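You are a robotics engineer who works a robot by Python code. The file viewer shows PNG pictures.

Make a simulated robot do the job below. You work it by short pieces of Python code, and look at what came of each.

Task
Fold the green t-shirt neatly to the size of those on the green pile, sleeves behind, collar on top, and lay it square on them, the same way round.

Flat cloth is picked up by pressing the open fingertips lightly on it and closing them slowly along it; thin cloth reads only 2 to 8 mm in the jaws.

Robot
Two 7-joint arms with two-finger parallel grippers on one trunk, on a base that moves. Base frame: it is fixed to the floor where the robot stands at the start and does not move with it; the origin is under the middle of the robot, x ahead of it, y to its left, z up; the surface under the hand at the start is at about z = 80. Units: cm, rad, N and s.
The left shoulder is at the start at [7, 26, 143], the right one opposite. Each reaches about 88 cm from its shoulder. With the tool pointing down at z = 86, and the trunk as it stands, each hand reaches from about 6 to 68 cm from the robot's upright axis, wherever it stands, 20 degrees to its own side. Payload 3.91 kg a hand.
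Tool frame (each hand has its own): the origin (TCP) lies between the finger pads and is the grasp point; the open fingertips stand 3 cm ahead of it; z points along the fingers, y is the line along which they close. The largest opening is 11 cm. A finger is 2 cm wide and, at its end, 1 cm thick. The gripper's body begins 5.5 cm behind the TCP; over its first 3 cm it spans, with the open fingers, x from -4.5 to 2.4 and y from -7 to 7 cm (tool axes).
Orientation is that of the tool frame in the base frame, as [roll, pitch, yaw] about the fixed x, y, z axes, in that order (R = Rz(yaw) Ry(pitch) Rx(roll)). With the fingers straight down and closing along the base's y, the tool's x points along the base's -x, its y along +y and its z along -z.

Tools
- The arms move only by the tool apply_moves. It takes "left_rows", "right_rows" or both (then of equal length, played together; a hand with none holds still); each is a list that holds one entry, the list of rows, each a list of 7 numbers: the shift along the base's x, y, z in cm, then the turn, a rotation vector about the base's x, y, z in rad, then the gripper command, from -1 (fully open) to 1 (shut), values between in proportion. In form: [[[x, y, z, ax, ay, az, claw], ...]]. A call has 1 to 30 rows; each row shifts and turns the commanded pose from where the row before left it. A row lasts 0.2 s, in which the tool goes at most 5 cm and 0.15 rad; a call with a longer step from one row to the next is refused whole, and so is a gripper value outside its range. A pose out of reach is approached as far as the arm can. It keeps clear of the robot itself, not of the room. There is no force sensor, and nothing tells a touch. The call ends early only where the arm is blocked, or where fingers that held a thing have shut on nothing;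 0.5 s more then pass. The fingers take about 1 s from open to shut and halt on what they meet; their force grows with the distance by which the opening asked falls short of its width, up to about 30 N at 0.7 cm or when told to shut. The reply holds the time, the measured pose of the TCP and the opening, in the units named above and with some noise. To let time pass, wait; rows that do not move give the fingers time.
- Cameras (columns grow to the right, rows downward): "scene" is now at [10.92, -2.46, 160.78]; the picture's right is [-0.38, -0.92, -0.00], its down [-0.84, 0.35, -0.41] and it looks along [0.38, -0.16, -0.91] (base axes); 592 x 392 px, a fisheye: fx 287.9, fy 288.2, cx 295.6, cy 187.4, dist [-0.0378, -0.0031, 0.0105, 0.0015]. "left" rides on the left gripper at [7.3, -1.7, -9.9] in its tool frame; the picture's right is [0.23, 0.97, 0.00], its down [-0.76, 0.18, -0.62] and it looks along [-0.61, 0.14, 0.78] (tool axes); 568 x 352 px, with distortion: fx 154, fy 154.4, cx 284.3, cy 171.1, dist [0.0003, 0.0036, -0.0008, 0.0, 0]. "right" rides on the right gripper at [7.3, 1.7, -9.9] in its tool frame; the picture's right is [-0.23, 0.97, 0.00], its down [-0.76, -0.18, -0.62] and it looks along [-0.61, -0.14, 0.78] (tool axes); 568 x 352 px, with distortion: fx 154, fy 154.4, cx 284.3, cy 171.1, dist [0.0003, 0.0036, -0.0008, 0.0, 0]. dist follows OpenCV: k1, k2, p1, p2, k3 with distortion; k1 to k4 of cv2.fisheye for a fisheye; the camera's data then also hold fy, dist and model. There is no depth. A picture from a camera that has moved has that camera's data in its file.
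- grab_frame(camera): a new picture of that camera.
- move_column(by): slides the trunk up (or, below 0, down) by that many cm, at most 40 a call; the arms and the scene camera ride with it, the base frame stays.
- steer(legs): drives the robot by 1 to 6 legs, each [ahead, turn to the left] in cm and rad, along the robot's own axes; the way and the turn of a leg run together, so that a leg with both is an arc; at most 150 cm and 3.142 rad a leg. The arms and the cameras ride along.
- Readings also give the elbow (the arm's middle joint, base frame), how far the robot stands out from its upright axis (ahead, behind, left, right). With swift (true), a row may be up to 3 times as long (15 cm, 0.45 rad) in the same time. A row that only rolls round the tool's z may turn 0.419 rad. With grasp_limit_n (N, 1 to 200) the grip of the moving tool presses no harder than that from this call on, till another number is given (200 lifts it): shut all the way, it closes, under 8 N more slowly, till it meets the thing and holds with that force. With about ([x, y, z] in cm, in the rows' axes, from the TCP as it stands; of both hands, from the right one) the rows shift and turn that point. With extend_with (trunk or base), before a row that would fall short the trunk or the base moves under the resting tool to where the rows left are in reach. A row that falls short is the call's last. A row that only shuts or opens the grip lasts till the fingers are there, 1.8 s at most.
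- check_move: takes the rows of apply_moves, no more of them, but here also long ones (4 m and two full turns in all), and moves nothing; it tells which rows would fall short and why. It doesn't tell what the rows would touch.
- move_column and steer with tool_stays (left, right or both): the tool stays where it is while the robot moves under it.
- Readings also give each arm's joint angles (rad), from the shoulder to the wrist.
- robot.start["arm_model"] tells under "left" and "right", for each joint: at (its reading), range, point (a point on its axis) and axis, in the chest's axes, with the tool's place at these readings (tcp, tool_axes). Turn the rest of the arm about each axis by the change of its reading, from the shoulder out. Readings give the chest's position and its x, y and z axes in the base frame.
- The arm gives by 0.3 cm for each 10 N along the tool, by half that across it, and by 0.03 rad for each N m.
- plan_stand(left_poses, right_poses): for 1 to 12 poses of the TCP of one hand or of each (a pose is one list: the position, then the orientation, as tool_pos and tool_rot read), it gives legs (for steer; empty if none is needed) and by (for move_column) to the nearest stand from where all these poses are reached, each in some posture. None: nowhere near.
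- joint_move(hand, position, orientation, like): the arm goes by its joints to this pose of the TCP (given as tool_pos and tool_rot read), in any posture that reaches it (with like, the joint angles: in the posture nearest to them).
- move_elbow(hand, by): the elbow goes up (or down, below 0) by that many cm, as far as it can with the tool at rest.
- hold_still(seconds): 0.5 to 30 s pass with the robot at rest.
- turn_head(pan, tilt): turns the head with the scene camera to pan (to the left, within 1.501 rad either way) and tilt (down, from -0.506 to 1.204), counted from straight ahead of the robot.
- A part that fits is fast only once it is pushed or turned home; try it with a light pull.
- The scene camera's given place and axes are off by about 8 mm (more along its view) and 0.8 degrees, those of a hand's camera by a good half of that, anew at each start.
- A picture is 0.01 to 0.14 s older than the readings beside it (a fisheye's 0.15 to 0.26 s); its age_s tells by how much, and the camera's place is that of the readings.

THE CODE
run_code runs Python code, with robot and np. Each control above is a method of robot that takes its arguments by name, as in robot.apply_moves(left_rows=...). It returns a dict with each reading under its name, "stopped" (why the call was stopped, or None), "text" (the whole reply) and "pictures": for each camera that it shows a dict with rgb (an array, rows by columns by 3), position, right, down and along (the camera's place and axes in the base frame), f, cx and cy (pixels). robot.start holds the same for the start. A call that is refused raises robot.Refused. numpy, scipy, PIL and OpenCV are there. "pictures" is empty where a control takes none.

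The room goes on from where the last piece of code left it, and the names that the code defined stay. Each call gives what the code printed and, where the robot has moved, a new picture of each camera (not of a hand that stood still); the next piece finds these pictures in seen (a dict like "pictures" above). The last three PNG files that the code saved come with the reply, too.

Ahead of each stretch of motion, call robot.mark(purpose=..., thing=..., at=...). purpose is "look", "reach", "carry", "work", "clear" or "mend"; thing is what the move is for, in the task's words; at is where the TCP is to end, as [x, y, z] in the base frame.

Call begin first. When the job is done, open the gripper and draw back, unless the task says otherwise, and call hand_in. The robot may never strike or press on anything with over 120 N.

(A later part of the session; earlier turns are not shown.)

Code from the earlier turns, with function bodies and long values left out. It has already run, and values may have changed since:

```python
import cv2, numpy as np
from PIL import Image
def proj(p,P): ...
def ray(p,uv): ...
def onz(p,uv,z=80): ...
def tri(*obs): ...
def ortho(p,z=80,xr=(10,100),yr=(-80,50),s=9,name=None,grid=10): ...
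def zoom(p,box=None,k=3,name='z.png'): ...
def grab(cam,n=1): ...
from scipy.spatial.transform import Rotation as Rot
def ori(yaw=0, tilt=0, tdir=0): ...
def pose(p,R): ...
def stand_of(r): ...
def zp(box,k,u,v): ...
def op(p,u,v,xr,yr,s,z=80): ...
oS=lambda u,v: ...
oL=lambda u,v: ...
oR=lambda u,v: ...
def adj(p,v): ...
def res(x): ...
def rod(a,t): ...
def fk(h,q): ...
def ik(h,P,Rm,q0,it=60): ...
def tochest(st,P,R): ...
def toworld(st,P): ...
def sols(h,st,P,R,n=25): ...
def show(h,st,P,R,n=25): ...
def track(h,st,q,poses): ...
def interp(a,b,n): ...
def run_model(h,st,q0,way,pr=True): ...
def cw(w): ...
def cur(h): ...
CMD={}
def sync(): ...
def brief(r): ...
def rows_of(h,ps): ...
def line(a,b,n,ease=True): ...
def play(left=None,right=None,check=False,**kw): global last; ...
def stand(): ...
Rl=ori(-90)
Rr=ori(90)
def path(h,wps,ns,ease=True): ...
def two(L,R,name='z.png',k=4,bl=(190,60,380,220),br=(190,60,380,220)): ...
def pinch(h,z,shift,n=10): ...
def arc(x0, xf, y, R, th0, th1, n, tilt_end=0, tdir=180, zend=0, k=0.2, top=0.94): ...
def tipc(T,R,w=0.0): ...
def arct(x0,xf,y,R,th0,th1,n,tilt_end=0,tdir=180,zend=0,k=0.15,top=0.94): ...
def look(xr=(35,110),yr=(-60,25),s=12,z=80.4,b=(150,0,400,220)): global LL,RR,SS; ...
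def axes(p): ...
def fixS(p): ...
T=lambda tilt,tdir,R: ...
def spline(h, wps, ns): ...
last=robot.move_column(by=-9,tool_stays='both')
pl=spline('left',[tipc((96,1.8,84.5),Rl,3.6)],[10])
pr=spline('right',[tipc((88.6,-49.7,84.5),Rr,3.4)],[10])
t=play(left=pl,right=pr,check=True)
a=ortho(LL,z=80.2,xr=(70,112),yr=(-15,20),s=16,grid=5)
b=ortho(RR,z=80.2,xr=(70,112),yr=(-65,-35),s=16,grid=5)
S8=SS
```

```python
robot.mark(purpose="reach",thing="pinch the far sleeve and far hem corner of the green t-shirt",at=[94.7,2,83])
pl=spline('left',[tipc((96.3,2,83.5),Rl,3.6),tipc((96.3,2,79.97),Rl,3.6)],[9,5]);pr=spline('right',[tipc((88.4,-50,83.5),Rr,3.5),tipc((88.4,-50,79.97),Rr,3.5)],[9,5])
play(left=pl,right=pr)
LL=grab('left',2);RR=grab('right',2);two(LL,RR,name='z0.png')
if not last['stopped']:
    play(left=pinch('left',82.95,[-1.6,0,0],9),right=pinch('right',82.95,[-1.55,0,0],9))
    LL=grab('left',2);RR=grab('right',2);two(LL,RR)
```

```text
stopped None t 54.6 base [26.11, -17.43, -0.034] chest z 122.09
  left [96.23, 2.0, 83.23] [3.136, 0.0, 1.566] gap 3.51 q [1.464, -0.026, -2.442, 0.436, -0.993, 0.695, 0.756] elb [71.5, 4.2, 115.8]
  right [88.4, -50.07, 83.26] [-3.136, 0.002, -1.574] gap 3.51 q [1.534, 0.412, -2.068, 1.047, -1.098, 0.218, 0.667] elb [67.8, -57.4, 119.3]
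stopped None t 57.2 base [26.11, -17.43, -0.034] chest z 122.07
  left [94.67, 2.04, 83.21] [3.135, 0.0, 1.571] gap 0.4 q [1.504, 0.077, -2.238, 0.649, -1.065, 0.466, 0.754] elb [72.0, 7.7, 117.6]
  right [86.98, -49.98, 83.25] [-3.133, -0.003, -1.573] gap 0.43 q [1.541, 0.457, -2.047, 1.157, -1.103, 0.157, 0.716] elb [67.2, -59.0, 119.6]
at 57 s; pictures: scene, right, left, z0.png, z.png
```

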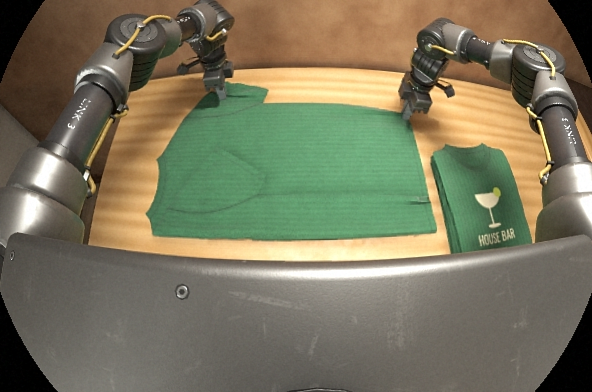

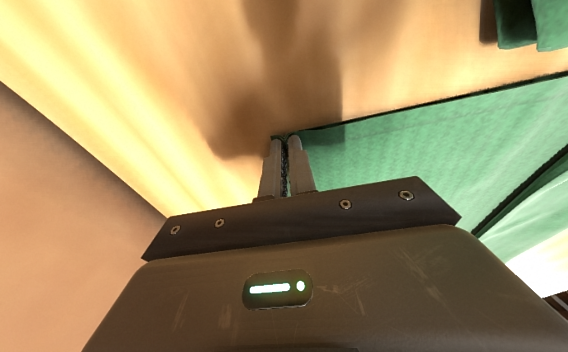

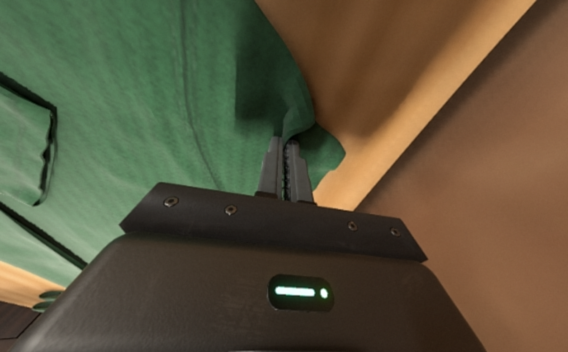

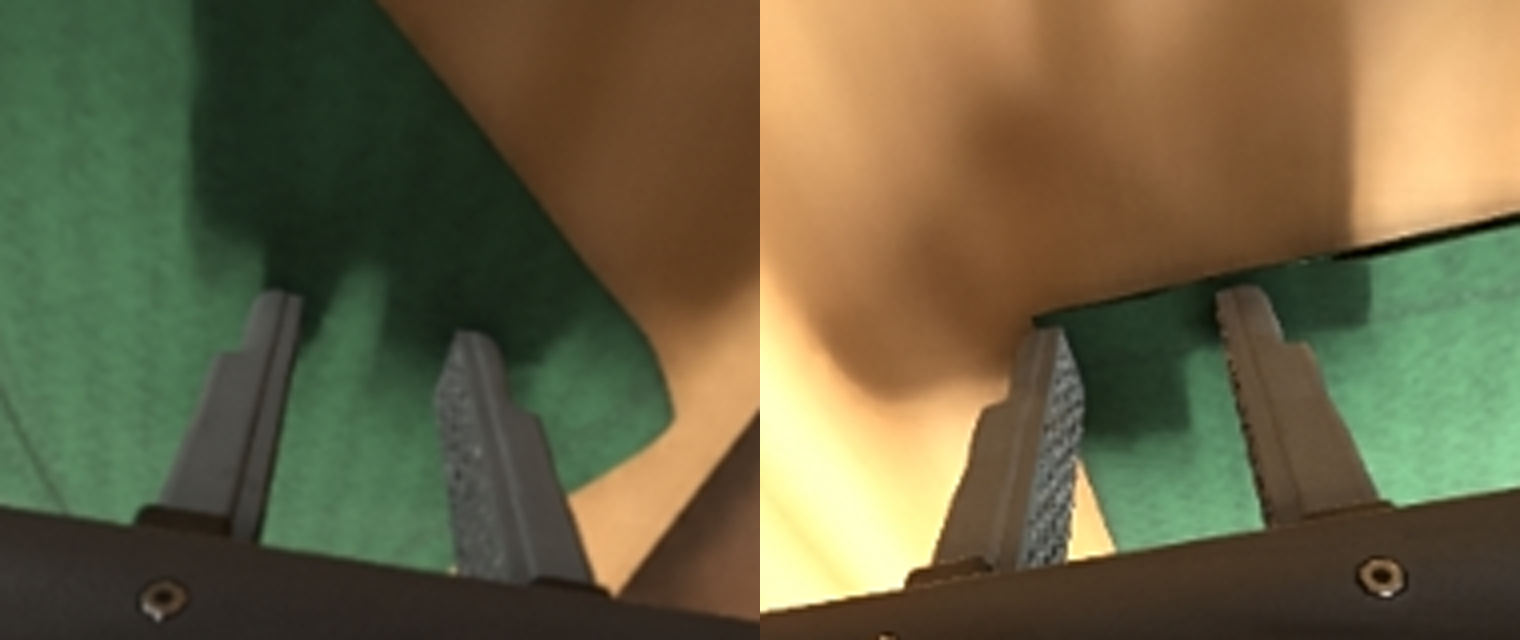

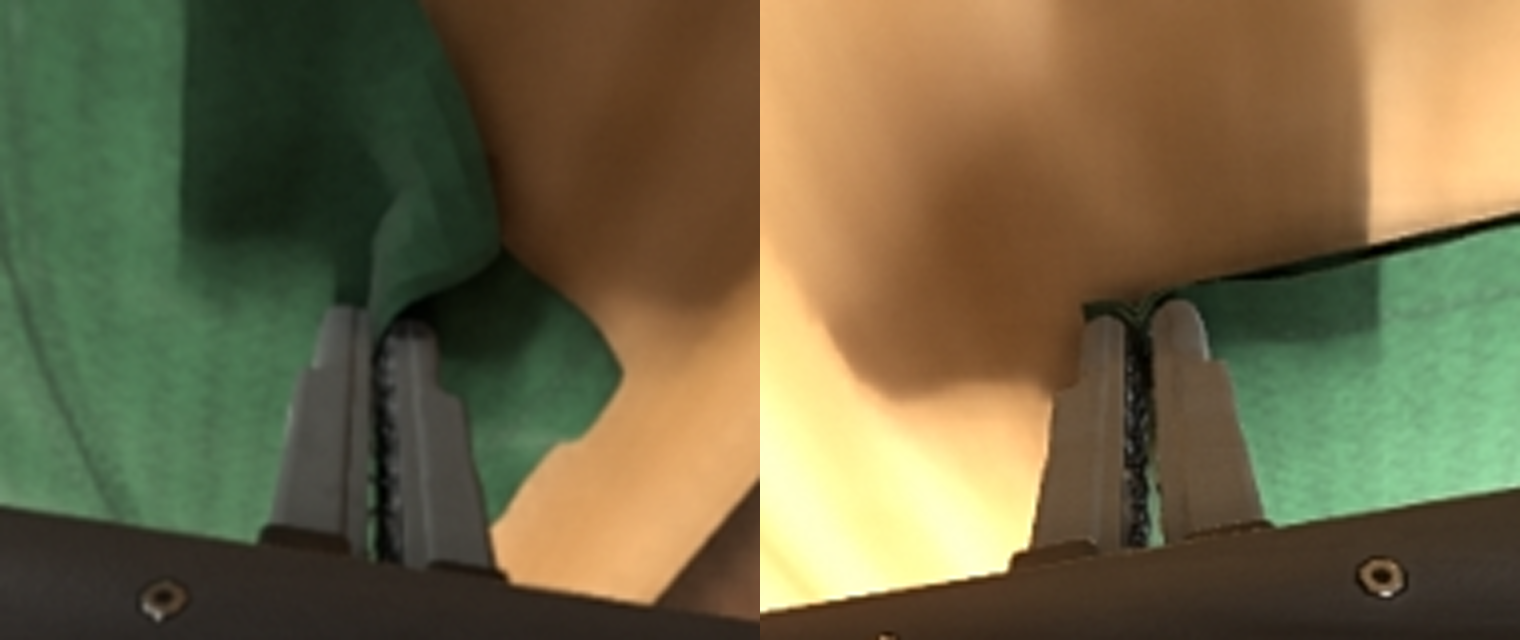

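```python
def gmask(im):
    a=im.astype(float);return (a[...,1]-a[...,0])/(a.sum(-1)+30)
def edges_x(p,ys,z=80.3,xr=(49,100)):
    out=[]
    for y in ys:
        xs=np.arange(xr[0],xr[1],0.05);uv=proj(p,np.c_[xs,np.full_like(xs,y),np.full_like(xs,z)]).astype(np.float32)
        c=cv2.remap(np.ascontiguousarray(p['rgb']),uv[None,:,0],uv[None,:,1],cv2.INTER_LINEAR)[0].astype(float)
        i=np.where(gmask(c)>0.03)[0]
        out.append((y,round(float(xs[i[0]]),1),round(float(xs[i[-1]]),1)) if len(i) else (y,None,None))
    return out
ys=[13,5,-5,-15,-25,-35,-45,-49]
S9=grab('scene',4)
e8=edges_x(fixS(S8),ys);e9=edges_x(fixS(S9),ys);print(e8);print(e9)
dl=e9[1][1]-e8[1][1];dr=e9[-2][1]-e8[-2][1];print(dl,dr)
robot.mark(purpose="work",thing="fold the far side and sleeve of the green t-shirt onto its back",at=[67.5,2,85])
xfl=80.9+np.clip(dl,-1,1);xfr=80.2+np.clip(dr,-1,1)
pl=arct(94.7,xfl,2,Rl,0,90,13,k=0.2)+arct(94.7,xfl,2,Rl,90,180,13,8,0,1.7)
pr=arct(86.9,xfr,-50,Rr,0,90,13,k=0.2)+arct(86.9,xfr,-50,Rr,90,180,13,22,0,1.5)
t=play(left=pl,right=pr,check=True)
if 'every row' in t:
    play(left=pl,right=pr);look(xr=(45,95),yr=(-60,25),s=14);print(edges_x(fixS(SS),ys))
```

```text
[(13, 53.3, 84.7), (5, 53.3, 83.3), (-5, 53.1, 99.9), (-15, 52.8, 90.4), (-25, 52.7, 90.4), (-35, 52.7, 90.4), (-45, 52.8, 90.1), (-49, 52.8, 90.0)]
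[(13, 53.7, 84.4), (5, 53.5, 96.6), (-5, 53.3, 98.6), (-15, 52.9, 90.7), (-25, 52.8, 90.5), (-35, 52.8, 89.7), (-45, 52.8, 88.2), (-49, 52.7, 87.6)]
0.20000000000000284 0.0
every row is in reach
stopped None t 62.9 base [26.11, -17.43, -0.034] chest z 122.02
  left [67.04, 2.06, 84.75] [3.005, 0.003, 1.571] gap 0.4 q [1.581, 0.49, -2.08, 2.236, -1.175, -0.431, 1.721] elb [69.4, 22.7, 120.9]
  right [72.38, -50.02, 84.46] [-2.756, 0.002, -1.572] gap 0.43 q [1.511, 0.874, -2.018, 2.126, -0.977, -0.634, 1.087] elb [57.9, -71.6, 119.1]
[(13, 53.6, 73.6), (5, 53.5, 65.1), (-5, 53.3, 80.7), (-15, 52.9, 80.5), (-25, 52.8, 80.3), (-35, 52.8, 80.0), (-45, 52.7, 79.4), (-49, 52.7, 79.2)]
at 63 s; pictures: scene, right, left, o.png, z.png
```

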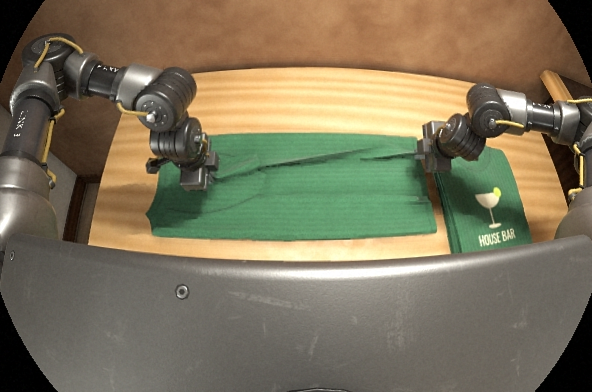

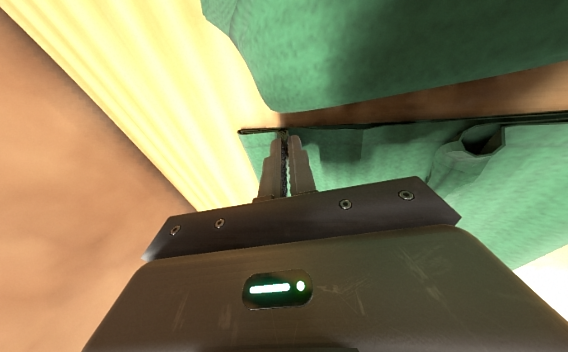

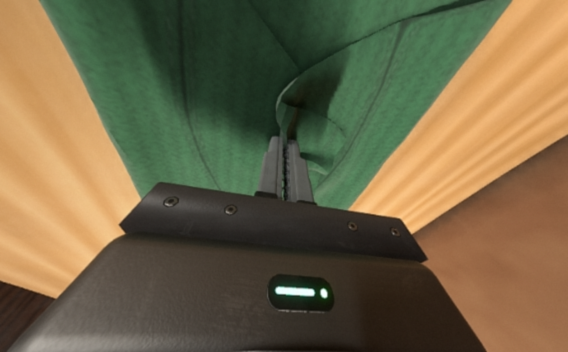

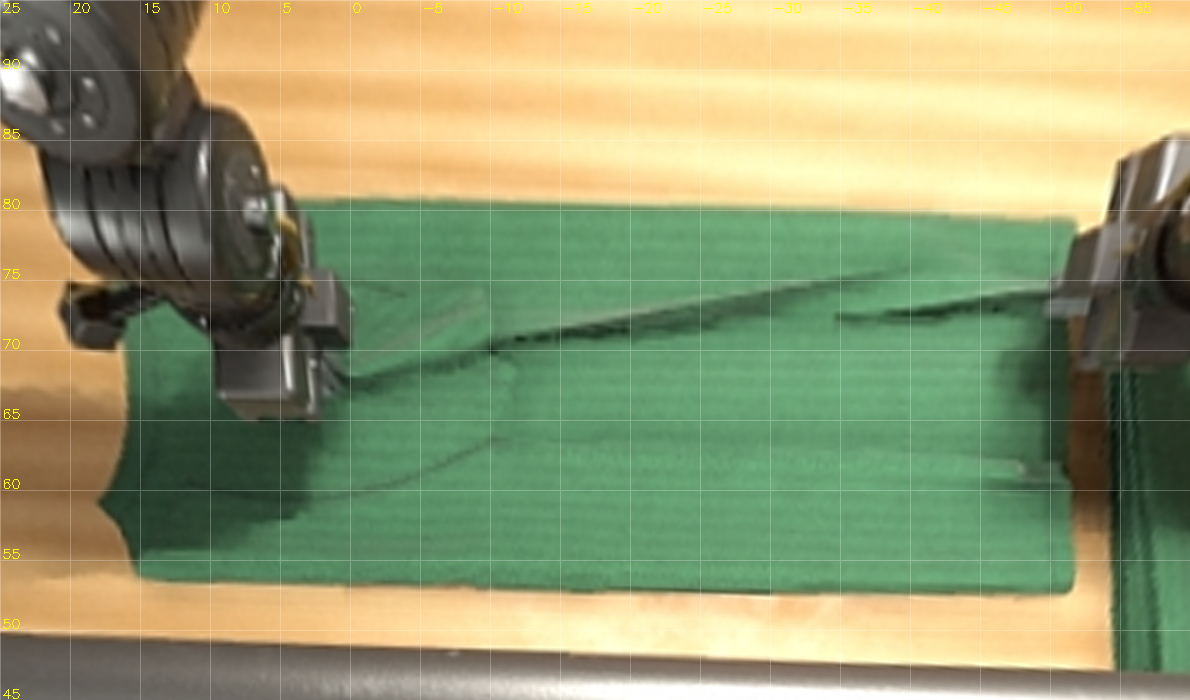

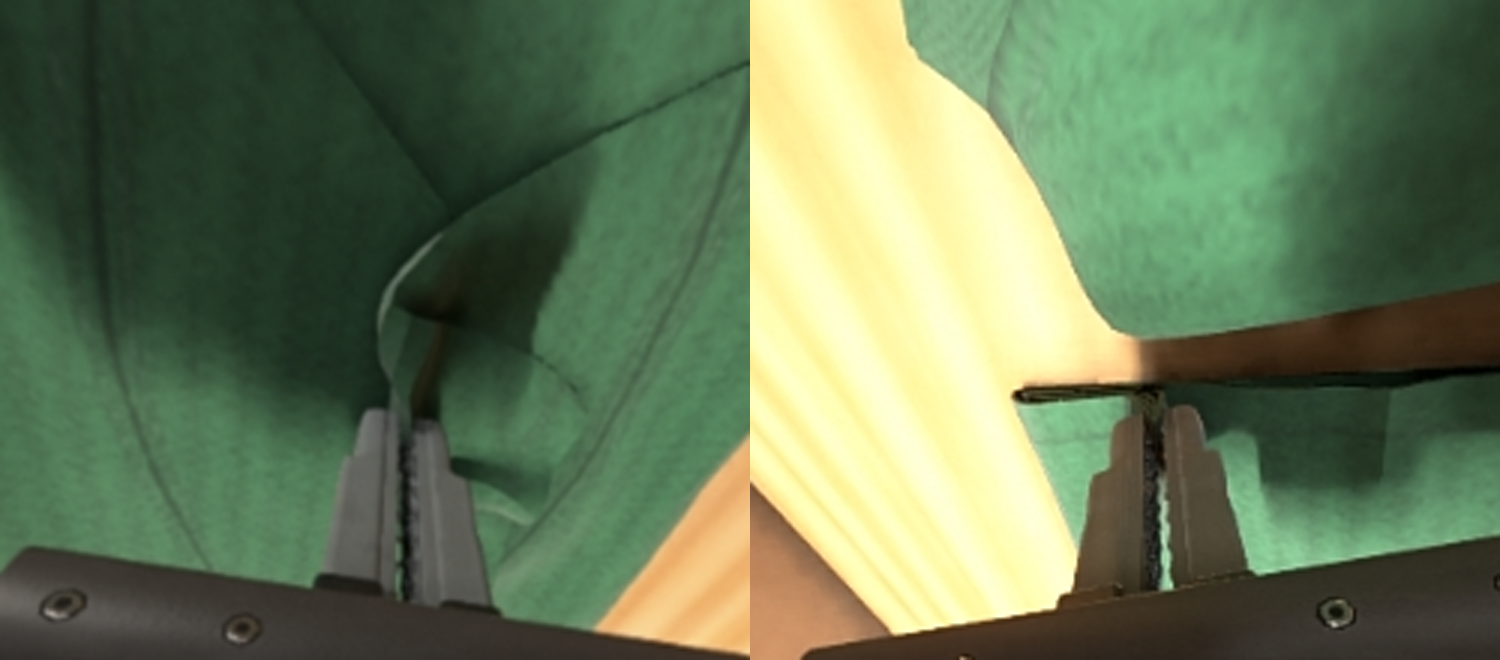

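```python
robot.mark(purpose="clear",thing="let go of the far side of the green t-shirt, stroking its edge flat",at=[65,-50,86])
pl=spline('left',[tipc((67,1.6,82.4),Rl,4),tipc((71,0.8,83),Rl,8.5),tipc((72,0.5,83),Rl,9)],[6,7,5])
pr=spline('right',[tipc((71.6,-50,81.05),T(4,0,Rr),3),tipc((64.8,-49.8,80.85),Rr,3),tipc((63.5,-49.8,84),Rr,3)],[6,8,4])
t=play(left=pl,right=pr,check=True)
if 'every row' in t:
    play(left=pl,right=pr);look(xr=(45,95),yr=(-60,25),s=14);print(edges_x(fixS(SS),ys))
```

```text
every row is in reach
stopped None t 67.4 base [26.11, -17.43, -0.034] chest z 122.02
  left [71.92, 0.53, 85.85] [-3.142, -0.003, 1.571] gap 8.95 q [1.611, 0.463, -2.016, 1.979, -1.166, -0.133, 1.515] elb [69.9, 21.7, 122.1]
  right [63.58, -49.84, 86.99] [3.142, 0.002, -1.574] gap 2.9 q [1.635, 0.85, -2.049, 2.253, -1.201, -0.23, 1.319] elb [58.8, -71.0, 122.4]
[(13, 54.1, 80.9), (5, 53.7, 72.1), (-5, 53.3, 80.3), (-15, 52.8, 79.4), (-25, 52.7, 78.3), (-35, 52.3, 76.5), (-45, 51.4, 74.5), (-49, 51.1, 73.7)]
at 67 s; pictures: scene, right, left, o.png, z.png
```

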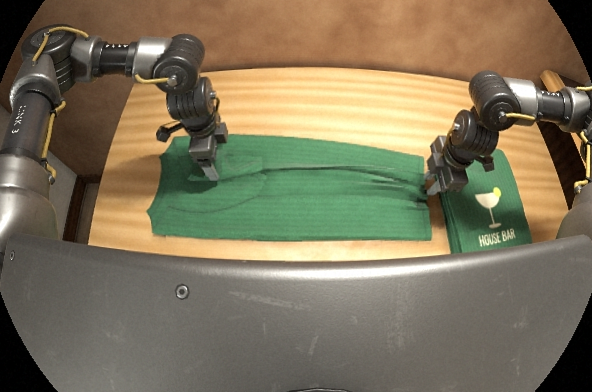

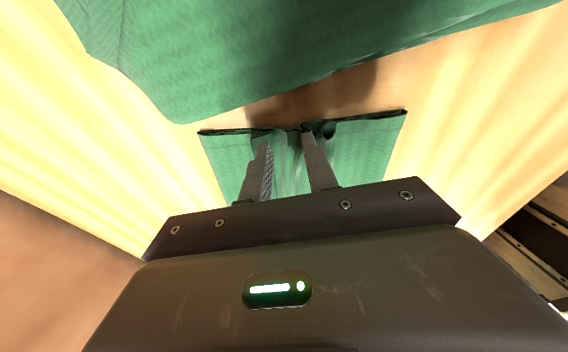

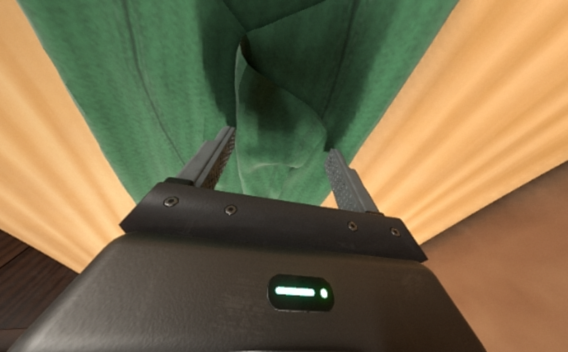

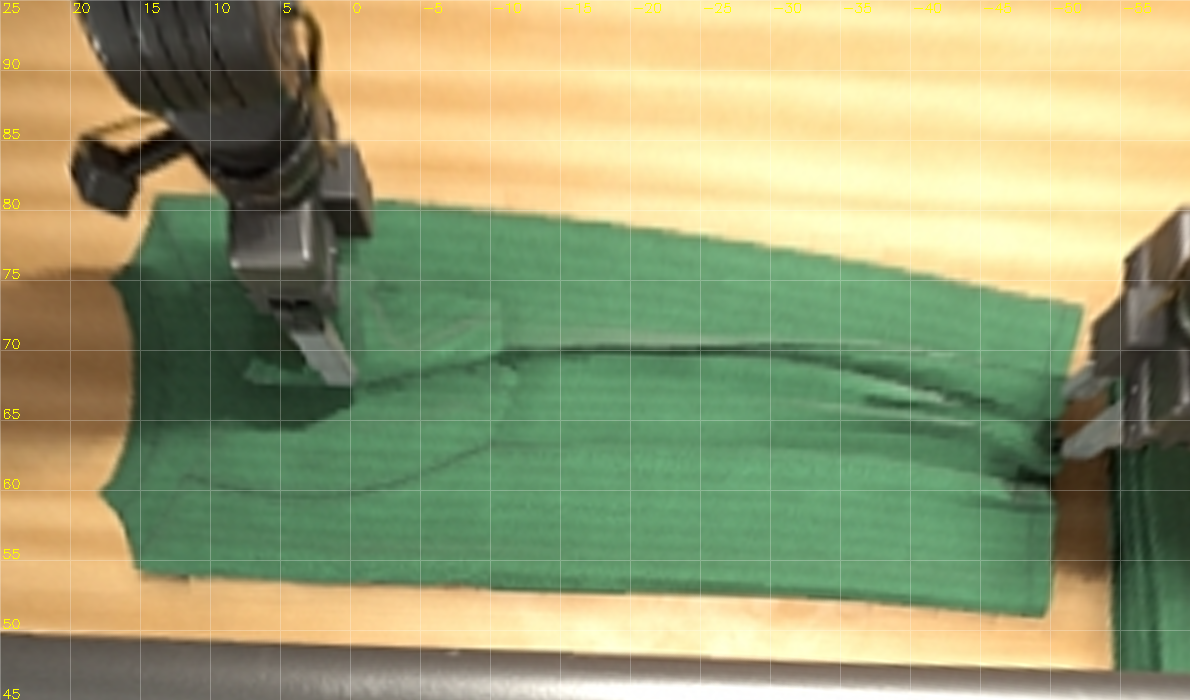

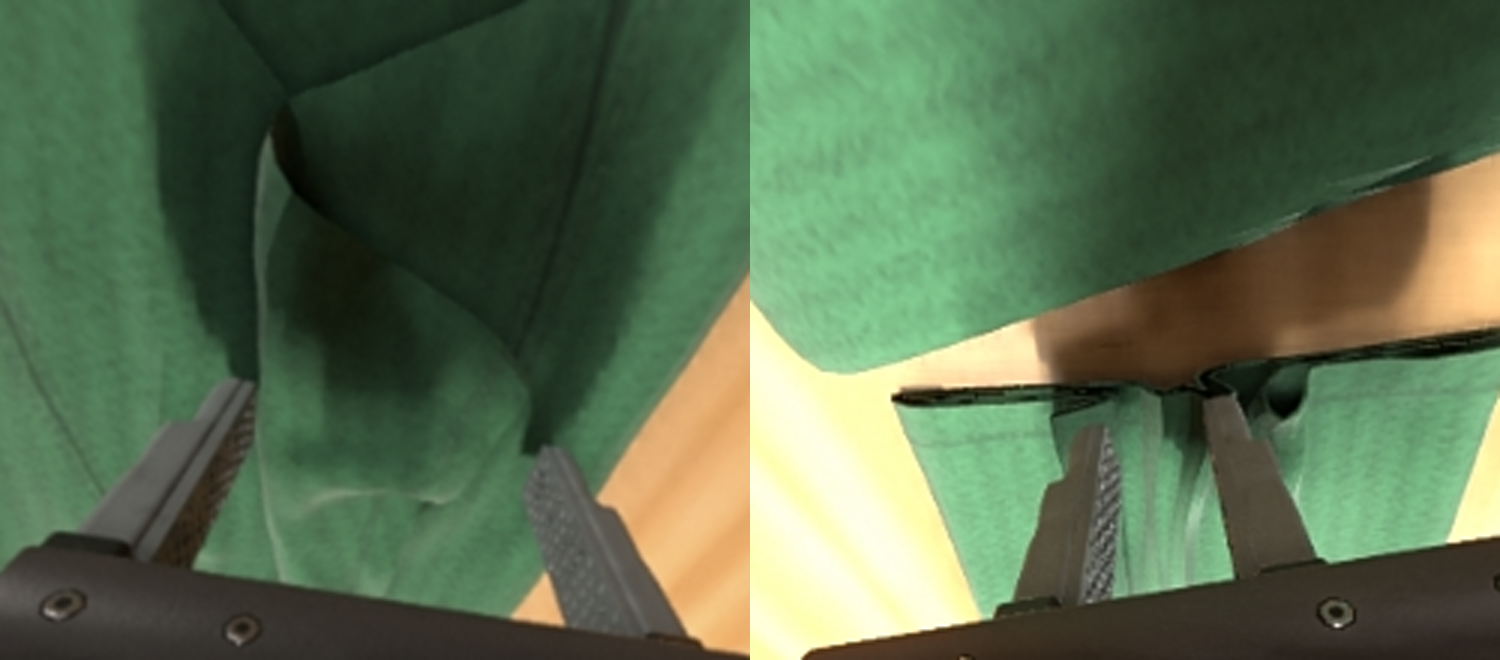

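```python
zoom(LL,(170,20,410,210),5,'z.png');zoom(SS,(150,120,290,220),8,'z2.png');zoom(RR,(180,90,420,210),5,'z3.png')
```

```text
at 67 s; pictures: z.png, z2.png, z3.png
```

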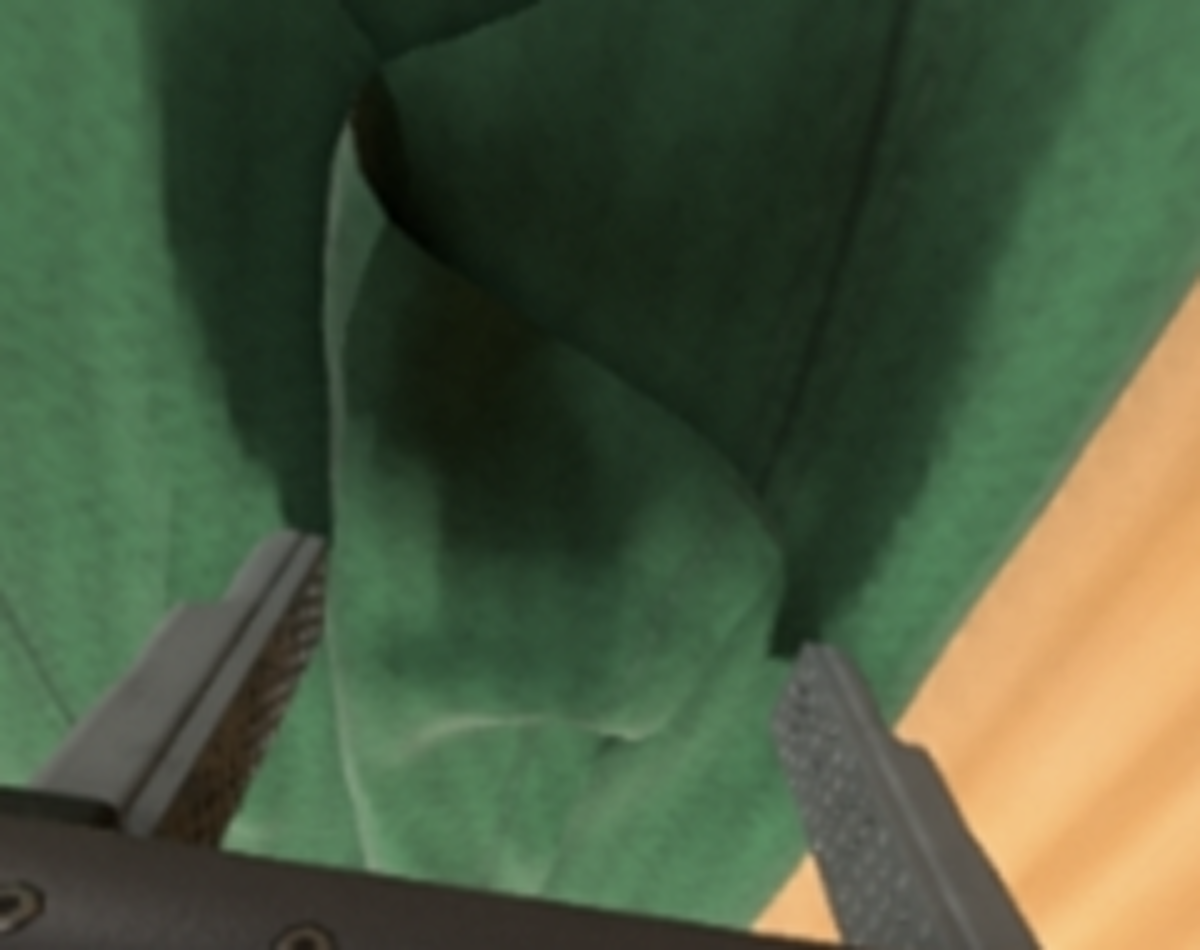

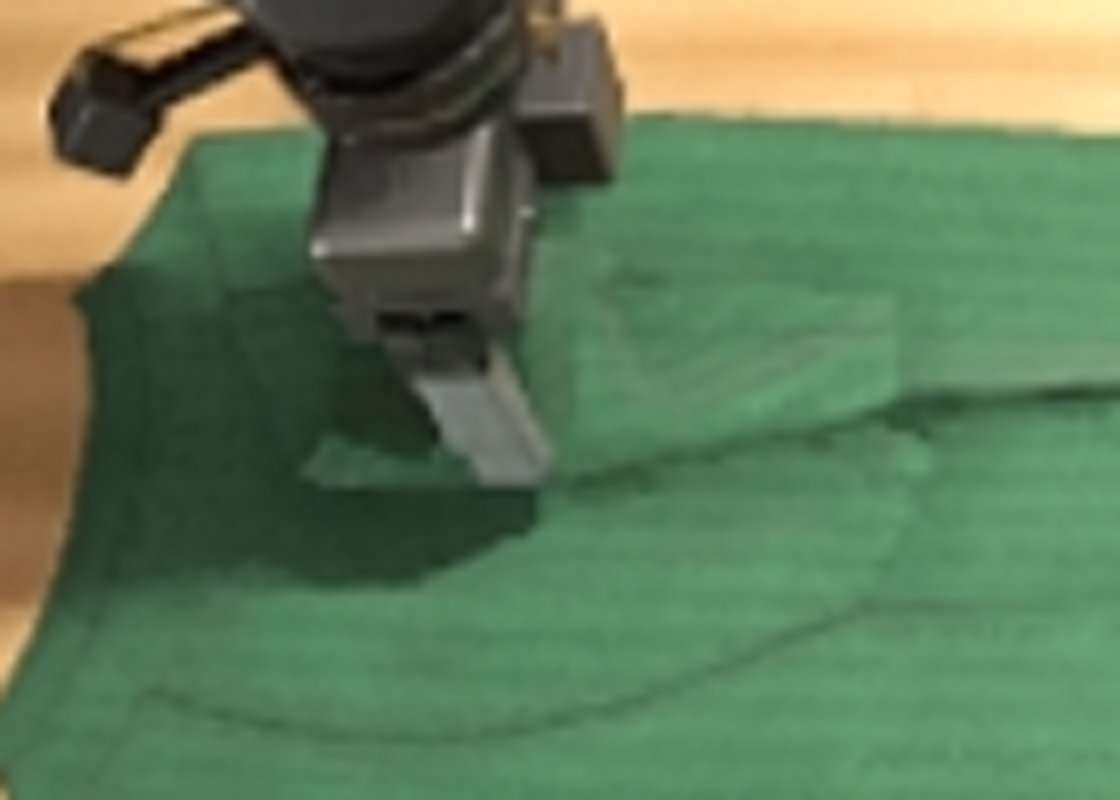

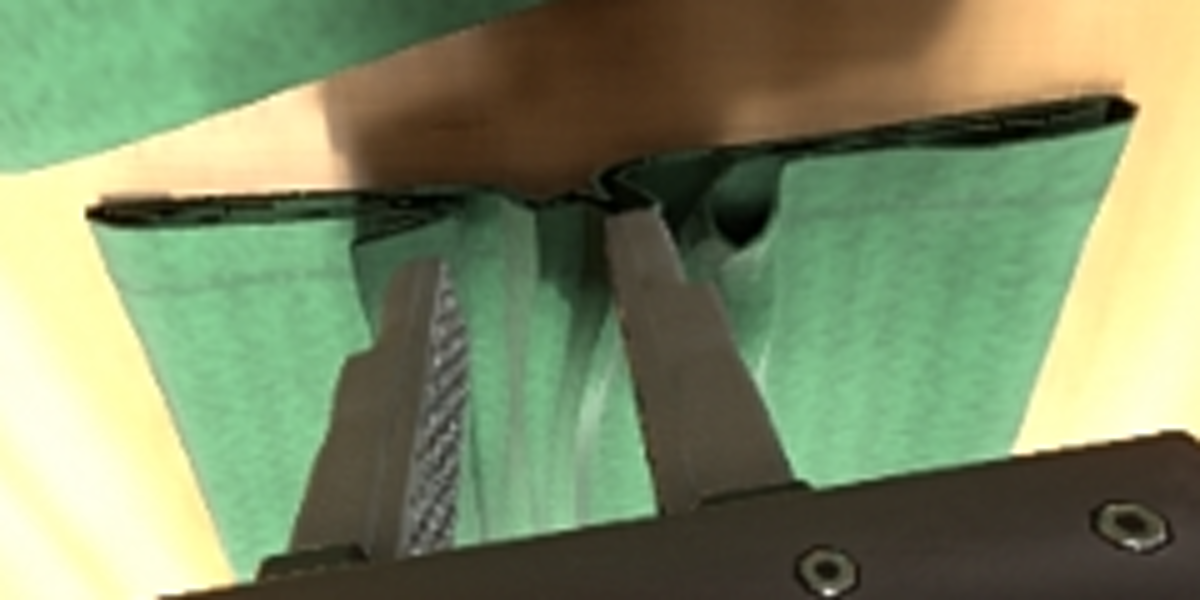

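```python
robot.mark(purpose="work",thing="smooth the far sleeve of the green t-shirt",at=[65,0.5,85])
def outer(xp,y,z,w,tilt):
    # pose that puts the tip of the +x finger's pad at (xp,y,z), fingers leaning toward -x
    R=T(tilt,180,Rl);a=np.radians(tilt)
    return tipc((xp-w/2*np.cos(a),y,z+w/2*np.sin(a)),R,w)
pl=spline('left',[outer(77.2,0.6,82.6,10.5,4),outer(77,0.6,81.42,10.5,6),outer(70,0.6,81.48,8,9)],[3,4,8])
t=play(left=pl,check=True)
if 'every row' in t:
    play(left=pl);look(xr=(45,95),yr=(-60,25),s=14);print(edges_x(fixS(SS),ys));zoom(LL,(170,20,410,210),4,'z.png')
```

```text
every row is in reach
stopped None t 70.8 base [26.11, -17.43, -0.034] chest z 122.08
  left [66.39, 0.64, 85.0] [-2.992, -0.003, 1.571] gap 8.05 q [1.576, 0.471, -2.019, 2.059, -1.171, -0.049, 1.58] elb [69.7, 21.9, 120.9]
  right [63.55, -49.85, 86.98] [3.142, 0.002, -1.574] gap 2.9 q [1.634, 0.848, -2.049, 2.251, -1.201, -0.23, 1.318] elb [58.8, -71.0, 122.4]
[(13, 54.1, 80.7), (5, 53.7, 82.5), (-5, 53.3, 80.3), (-15, 52.9, 79.4), (-25, 52.7, 78.3), (-35, 52.3, 76.5), (-45, 51.5, 74.5), (-49, 51.1, 73.7)]
at 71 s; pictures: scene, left, o.png, z.png
```

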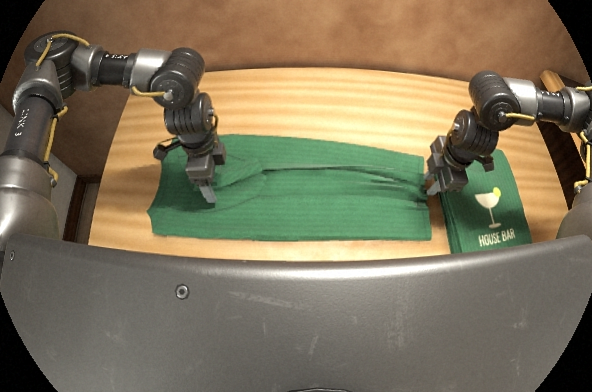

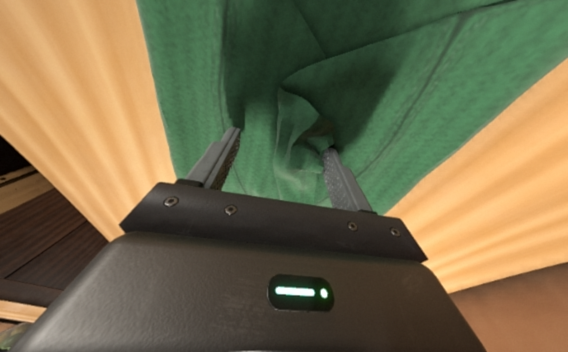

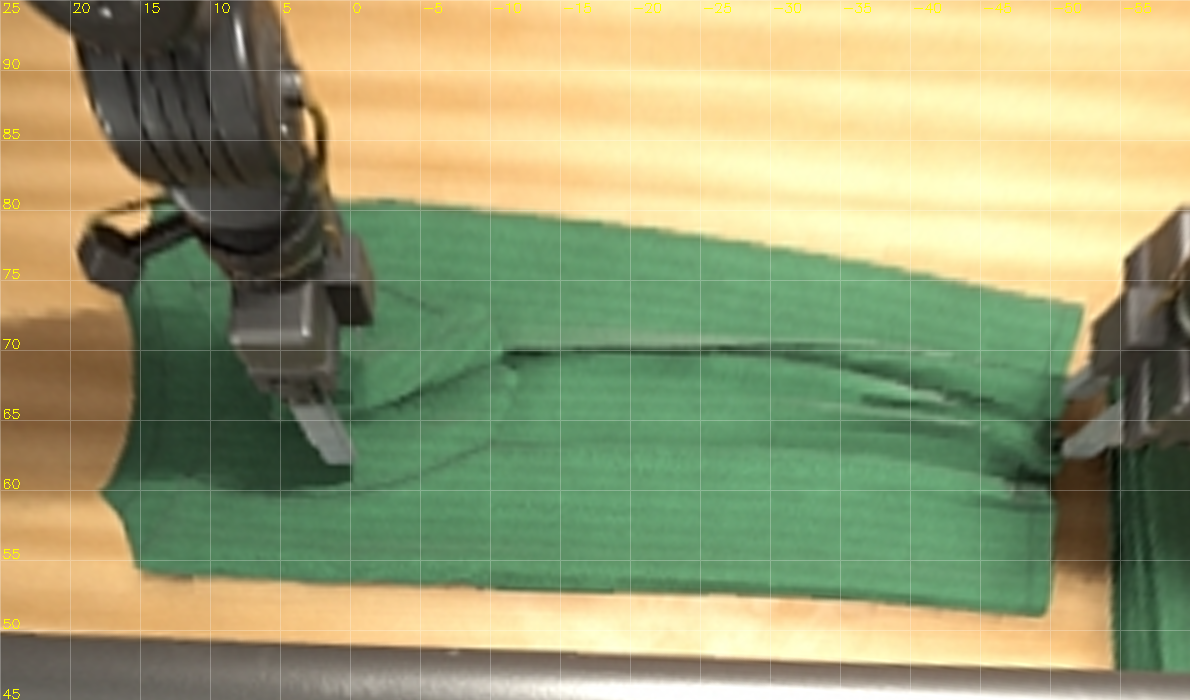

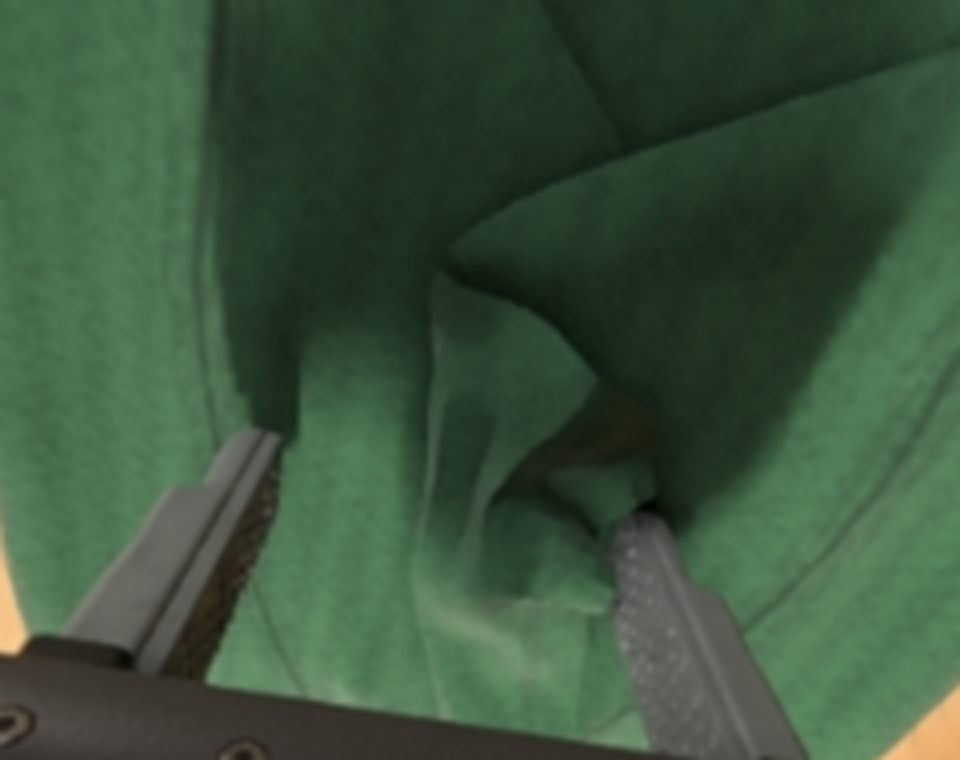

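```python
robot.mark(purpose="work",thing="smooth the far sleeve of the green t-shirt",at=[59,0.8,85])
pl=spline('left',[outer(65,0.8,81.55,7.5,13),outer(60.5,1.0,81.65,6.5,18)],[6,6])
t=play(left=pl,check=True)
if 'every row' in t:
    play(left=pl);look(xr=(45,95),yr=(-60,25),s=14);print(edges_x(fixS(SS),ys));zoom(LL,(170,20,410,210),4,'z.png')
```

```text
every row is in reach
stopped None t 74.1 base [26.11, -17.43, -0.034] chest z 122.27
  left [58.25, 0.97, 85.4] [-2.827, -0.004, 1.571] gap 6.44 q [1.531, 0.485, -2.018, 2.231, -1.168, 0.002, 1.724] elb [69.5, 22.4, 119.5]
  right [63.57, -49.86, 86.95] [3.14, 0.002, -1.574] gap 2.9 q [1.628, 0.848, -2.051, 2.248, -1.197, -0.236, 1.314] elb [58.8, -71.0, 122.4]
[(13, 54.1, 72.0), (5, 53.7, 58.3), (-5, 53.3, 80.4), (-15, 52.9, 79.4), (-25, 52.8, 78.2), (-35, 52.3, 76.6), (-45, 51.4, 74.5), (-49, 51.1, 73.7)]
at 74 s; pictures: scene, left, o.png, z.png
```

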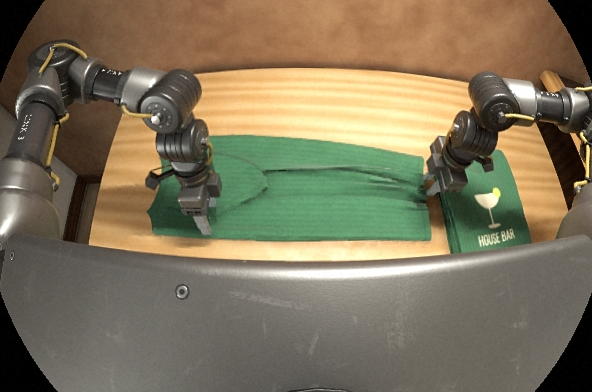

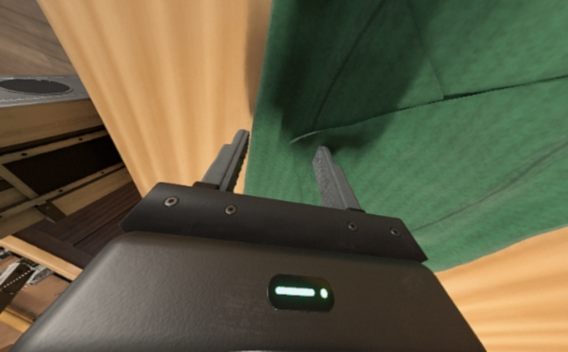

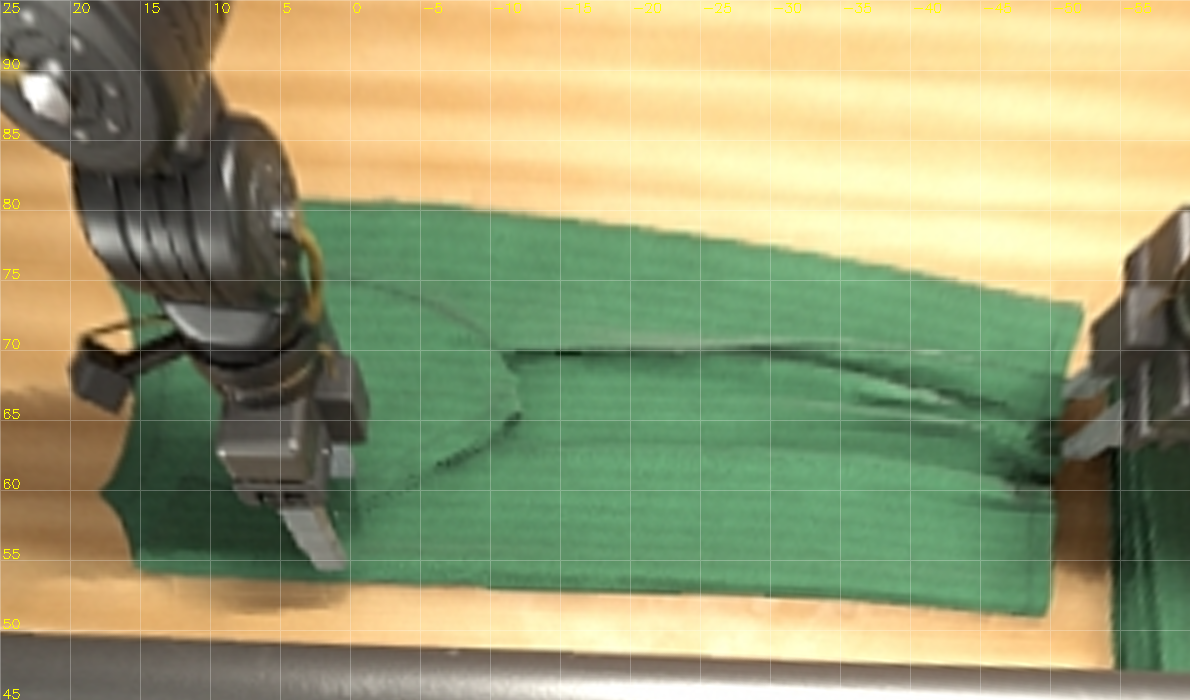

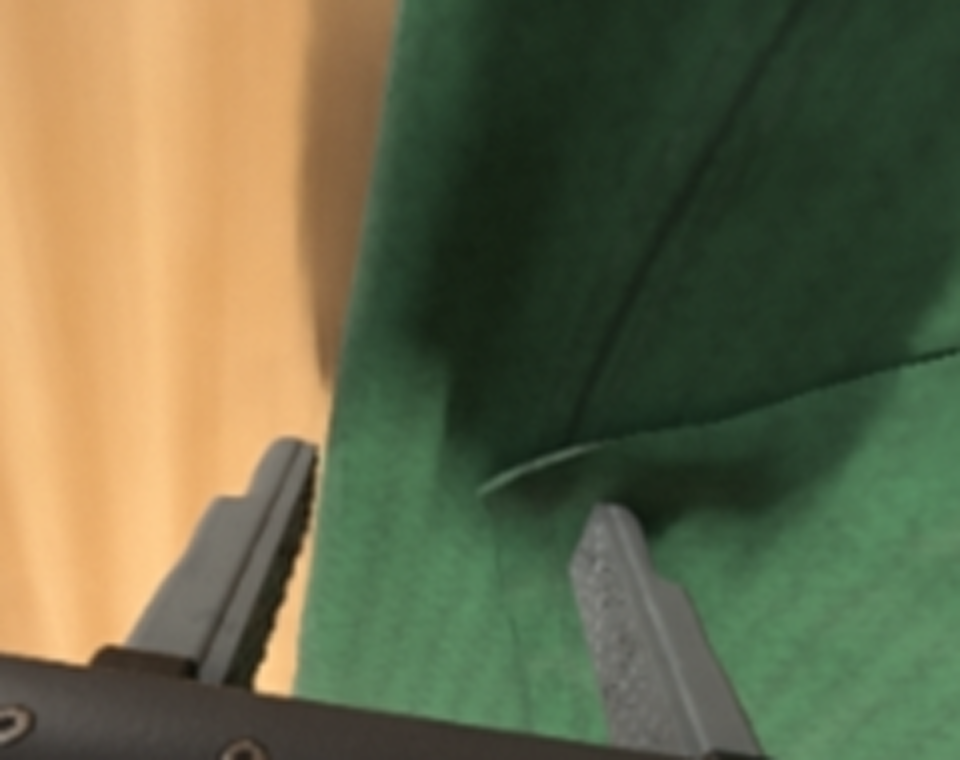

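```python
def segd(a,b,c,d):
    s=np.linspace(0,1,12)[:,None];A=a+(b-a)*s;B=c+(d-c)*s
    return np.linalg.norm(A[:,None]-B[None],axis=2).min()
def caps(h,q):
    p,R,pts,_=fk(h,q);z=R[:,2];x=R[:,0];y=R[:,1]
    return [(pts[1],pts[3],6),(pts[3],pts[4],5),(pts[4],pts[5],5.5),(pts[5],p-10*z,5),(p-8*z-5*y-x,p-8*z+5*y-x,3.7),(p-10*z,p-10*z+7.3*x,2.2)]
def clear(ql,qr):
    A=caps('left',ql);B=caps('right',qr)
    aa=min(segd(a,b,c,d)-r-s for a,b,r in A for c,d,s in B)
    lo=np.array([-8,-19,-22]);hi=np.array([13.5,19,7]);cc=99
    for a,b,r in A[1:]+B[1:]:
        P=a+(b-a)*np.linspace(0,1,10)[:,None];cc=min(cc,np.linalg.norm(P-np.clip(P,lo,hi),axis=1).min()-r)
    return round(aa,1),round(cc,1)
def sim(seq,ql,qr,n=5):
    prev=None
    for st,l,r in seq:
        el=er=0;cl=(99,99)
        steps=[(st,l,r)] if prev is None else [(np.array(prev[0])*(1-(i+1)/n)+np.array(st)*(i+1)/n,a,b) for i,(a,b) in enumerate(zip(interp(prev[1][:2],l[:2],n),interp(prev[2][:2],r[:2],n)))]
        for s_,a,b in steps:
            ql,e=ik('left',*tochest(s_,a[0],a[1]),ql);el=max(el,e);qr,e=ik('right',*tochest(s_,b[0],b[1]),qr);er=max(er,e)
            cl=np.minimum(cl,clear(ql,qr))
        print(np.round(st).astype(int),np.round(l[0]).astype(int),'err %.1f %.1f'%(el,er),'clr',cl,'L',ql.round(1),'R',qr.round(1),'ez',round(fk('left',ql)[2][3][2]+143+st[3]),round(fk('right',qr)[2][3][2]+143+st[3]))
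        prev=(st,l,r)
    return ql,qr
Hl=ori(180);Hr=ori(0)
def HH(y,z,xl=77,xr=55,tl=0,tr=0): return tipc((xl,y,z),T(tl,90,Hl)),tipc((xr,y,z),T(tr,90,Hr))
ql0=np.array(last['left_joint angles']);qr0=np.array(last['right_joint angles'])
def rid(st,h):
    p,R,_,_=fk(h,np.array(last[h+'_joint angles']));return (toworld(st,p)+[0,0,5],Rot.from_euler('z',st[2],degrees=True)*Rot.from_matrix(R),0)
for A_,B_,C_ in [((26,-17.4,-30,-18),(26,-17.4,-5,-18),(26,-17.4,18,-18)),((26,-17.4,-30,-18),(20,-15,-5,-12),(20,-15,15,-12))]:
    print()
    sim([(A_,rid(A_,'left'),rid(A_,'right')),(A_,tipc((68,-35,88),ori(-150)),tipc((50,-52,88),ori(20))),(A_,*HH(-49,80.3,71.5,53)),(A_,*HH(-49,82)),(A_,*HH(-36,98)),(B_,*HH(-36,98)),(B_,*HH(-17,108)),(B_,*HH(-8,104,tr=10)),(C_,*HH(-8,104,tr=10)),(C_,*HH(3,97,tr=15)),(C_,*HH(13,82.5,tr=20)),(C_,*HH(13,88,tr=20)),(C_,*HH(-14,80.5))],ql0,qr0)
```

```text
[ 26 -17 -30 -18] [ 63 -16  93] err 0.0 0.0 clr [39.9 11.7] L [ 1.6  0.5 -2.   2.3 -1.2  0.1  1.8] R [ 1.8  0.9 -2.   2.3 -1.3 -0.1  1.4] ez 126 129
[ 26 -17 -30 -18] [ 68 -35  91] err 0.0 0.0 clr [13.1 13.9] L [ 1.6  0.1 -2.   1.8 -1.2 -0.   1.2] R [ 1.6  0.4 -2.   2.3 -1.2 -0.2  2.5] ez 127 126
[ 26 -17 -30 -18] [ 72 -49  83] err 0.0 0.0 clr [ 3.3 18.1] L [ 1.5 -0.3 -2.2  0.9 -1.   0.3  0.3] R [ 1.4  0.3 -2.   2.  -1.2 -0.3  2.7] ez 121 119
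[ 26 -17 -30 -18] [ 77 -49  85] err 0.0 0.0 clr [ 3.9 19.6] L [ 1.5 -0.3 -2.3  0.7 -1.   0.5  0.2] R [ 1.5  0.3 -2.   2.  -1.2 -0.2  2.7] ez 121 121
[ 26 -17 -30 -18] [ 77 -36 101] err 0.0 4.2 clr [ 6.4 16.2] L [ 1.9  0.2 -2.   1.6 -1.2  0.3  0.4] R [ 1.7  0.  -1.6  2.  -1.4  0.1  3. ] ez 135 129
[ 26 -17  -5 -18] [ 77 -36 101] err 1.9 11.1 clr [ 2.1 16.1] L [ 1.7 -0.4 -1.7  1.  -1.4  0.2 -0.1] R [ 1.6  0.7 -1.6  2.3 -1.4  0.1  3. ] ez 129 125
[ 26 -17  -5 -18] [ 77 -17 111] err 0.0 21.4 clr [-5.3 17.5] L [ 2.   0.1 -1.7  1.6 -1.4  0.4  0. ] R [ 2.  -0.1 -1.6  1.7 -1.4  0.6  3. ] ez 139 139
[ 26 -17  -5 -18] [ 77  -8 107] err 0.0 21.6 clr [-5.2 17.4] L [ 1.9  0.3 -1.8  1.8 -1.4  0.3 -0. ] R [ 1.7 -0.3 -1.5  1.4 -1.4  0.4  3. ] ez 136 131
[ 26 -17  18 -18] [ 77  -8 107] err 0.0 23.5 clr [-8.  19.5] L [ 1.9 -0.2 -1.8  1.3 -1.4  0.4 -0.4] R [ 1.5  0.3 -1.4  1.8 -1.4  0.2  3. ] ez 136 124
[ 26 -17  18 -18] [ 77   3 100] err 0.0 21.2 clr [-7.3 19.9] L [ 1.8  0.  -1.9  1.4 -1.3  0.3 -0.5] R [ 1.  -0.  -1.2  1.6 -1.4 -0.4  3. ] ez 132 107
[ 26 -17  18 -18] [77 13 86] err 0.0 14.3 clr [ 0.8 13.3] L [ 1.6  0.2 -2.1  1.3 -1.1  0.1 -0.7] R [ 0.7 -0.3 -1.1  1.3 -1.4 -1.   3. ] ez 123 100
[ 26 -17  18 -18] [77 13 91] err 0.0 6.3 clr [ 5.3 13.6] L [ 1.7  0.2 -2.   1.4 -1.1  0.2 -0.7] R [ 0.8 -0.3 -1.1  1.3 -1.4 -0.9  3. ] ez 127 102
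[ 26 -17  18 -18] [ 77 -14  84] err 0.9 13.1 clr [ 3.  14.9] L [ 1.2 -0.4 -1.5  0.8 -1.4 -0.3 -0.8] R [ 0.6  0.4 -1.2  2.  -1.4 -0.8  3. ] ez 114 96

[ 26 -17 -30 -18] [ 63 -16  93] err 0.0 0.0 clr [39.9 11.7] L [ 1.6  0.5 -2.   2.3 -1.2  0.1  1.8] R [ 1.8  0.9 -2.   2.3 -1.3 -0.1  1.4] ez 126 129
[ 26 -17 -30 -18] [ 68 -35  91] err 0.0 0.0 clr [13.1 13.9] L [ 1.6  0.1 -2.   1.8 -1.2 -0.   1.2] R [ 1.6  0.4 -2.   2.3 -1.2 -0.2  2.5] ez 127 126
[ 26 -17 -30 -18] [ 72 -49  83] err 0.0 0.0 clr [ 3.3 18.1] L [ 1.5 -0.3 -2.2  0.9 -1.   0.3  0.3] R [ 1.4  0.3 -2.   2.  -1.2 -0.3  2.7] ez 121 119
[ 26 -17 -30 -18] [ 77 -49  85] err 0.0 0.0 clr [ 3.9 19.6] L [ 1.5 -0.3 -2.3  0.7 -1.   0.5  0.2] R [ 1.5  0.3 -2.   2.  -1.2 -0.2  2.7] ez 121 121
[ 26 -17 -30 -18] [ 77 -36 101] err 0.0 4.2 clr [ 6.4 16.2] L [ 1.9  0.2 -2.   1.6 -1.2  0.3  0.4] R [ 1.7  0.  -1.6  2.  -1.4  0.1  3. ] ez 135 129
[ 20 -15  -5 -12] [ 77 -36 101] err 5.6 5.7 clr [ 3.2 17.4] L [ 1.6 -0.4 -1.8  0.8 -1.3  0.1 -0.3] R [ 1.5  0.6 -1.6  2.2 -1.4 -0.1  3. ] ez 130 128
[ 20 -15  -5 -12] [ 77 -17 111] err 3.0 11.4 clr [-2. 19.] L [ 1.9 -0.  -1.9  1.3 -1.3  0.4 -0.2] R [ 1.5 -0.  -1.3  1.7 -1.4  0.1  3. ] ez 141 131
[ 20 -15  -5 -12] [ 77  -8 107] err 0.0 11.3 clr [-1.2 19.8] L [ 1.8  0.2 -1.9  1.5 -1.3  0.2 -0.2] R [ 1.5 -0.1 -1.5  1.5 -1.4  0.1  3. ] ez 139 129
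[ 20 -15  15 -12] [ 77  -8 107] err 0.0 15.9 clr [-2.3 21.2] L [ 1.8 -0.4 -2.   0.9 -1.3  0.5 -0.6] R [ 1.3  0.4 -1.3  1.8 -1.4 -0.   3. ] ez 137 123
[ 20 -15  15 -12] [ 77   3 100] err 0.0 15.1 clr [-1.2 21.6] L [ 1.7 -0.1 -2.1  1.1 -1.2  0.3 -0.6] R [ 1.   0.  -1.2  1.6 -1.4 -0.5  3. ] ez 134 113
[ 20 -15  15 -12] [77 13 86] err 0.0 8.5 clr [ 3.4 15.3] L [ 1.4 -0.  -2.3  0.8 -0.9  0.3 -0.8] R [ 0.8 -0.2 -1.2  1.2 -1.3 -0.9  2.8] ez 124 106
[ 20 -15  15 -12] [77 13 91] err 0.0 1.1 clr [ 5.8 15.6] L [ 1.5  0.  -2.2  1.  -1.   0.3 -0.8] R [ 0.9 -0.2 -1.1  1.3 -1.4 -0.8  3. ] ez 128 108
[ 20 -15  15 -12] [ 77 -14  84] err 8.2 6.8 clr [ 1.9 15.9] L [ 0.8 -0.4 -0.4  0.6 -0.9 -1.5 -1.9] R [ 0.8  0.3 -1.4  1.7 -1.4 -0.7  3. ] ez 109 105
at 74 s; pictures: none, as the robot has not moved
```

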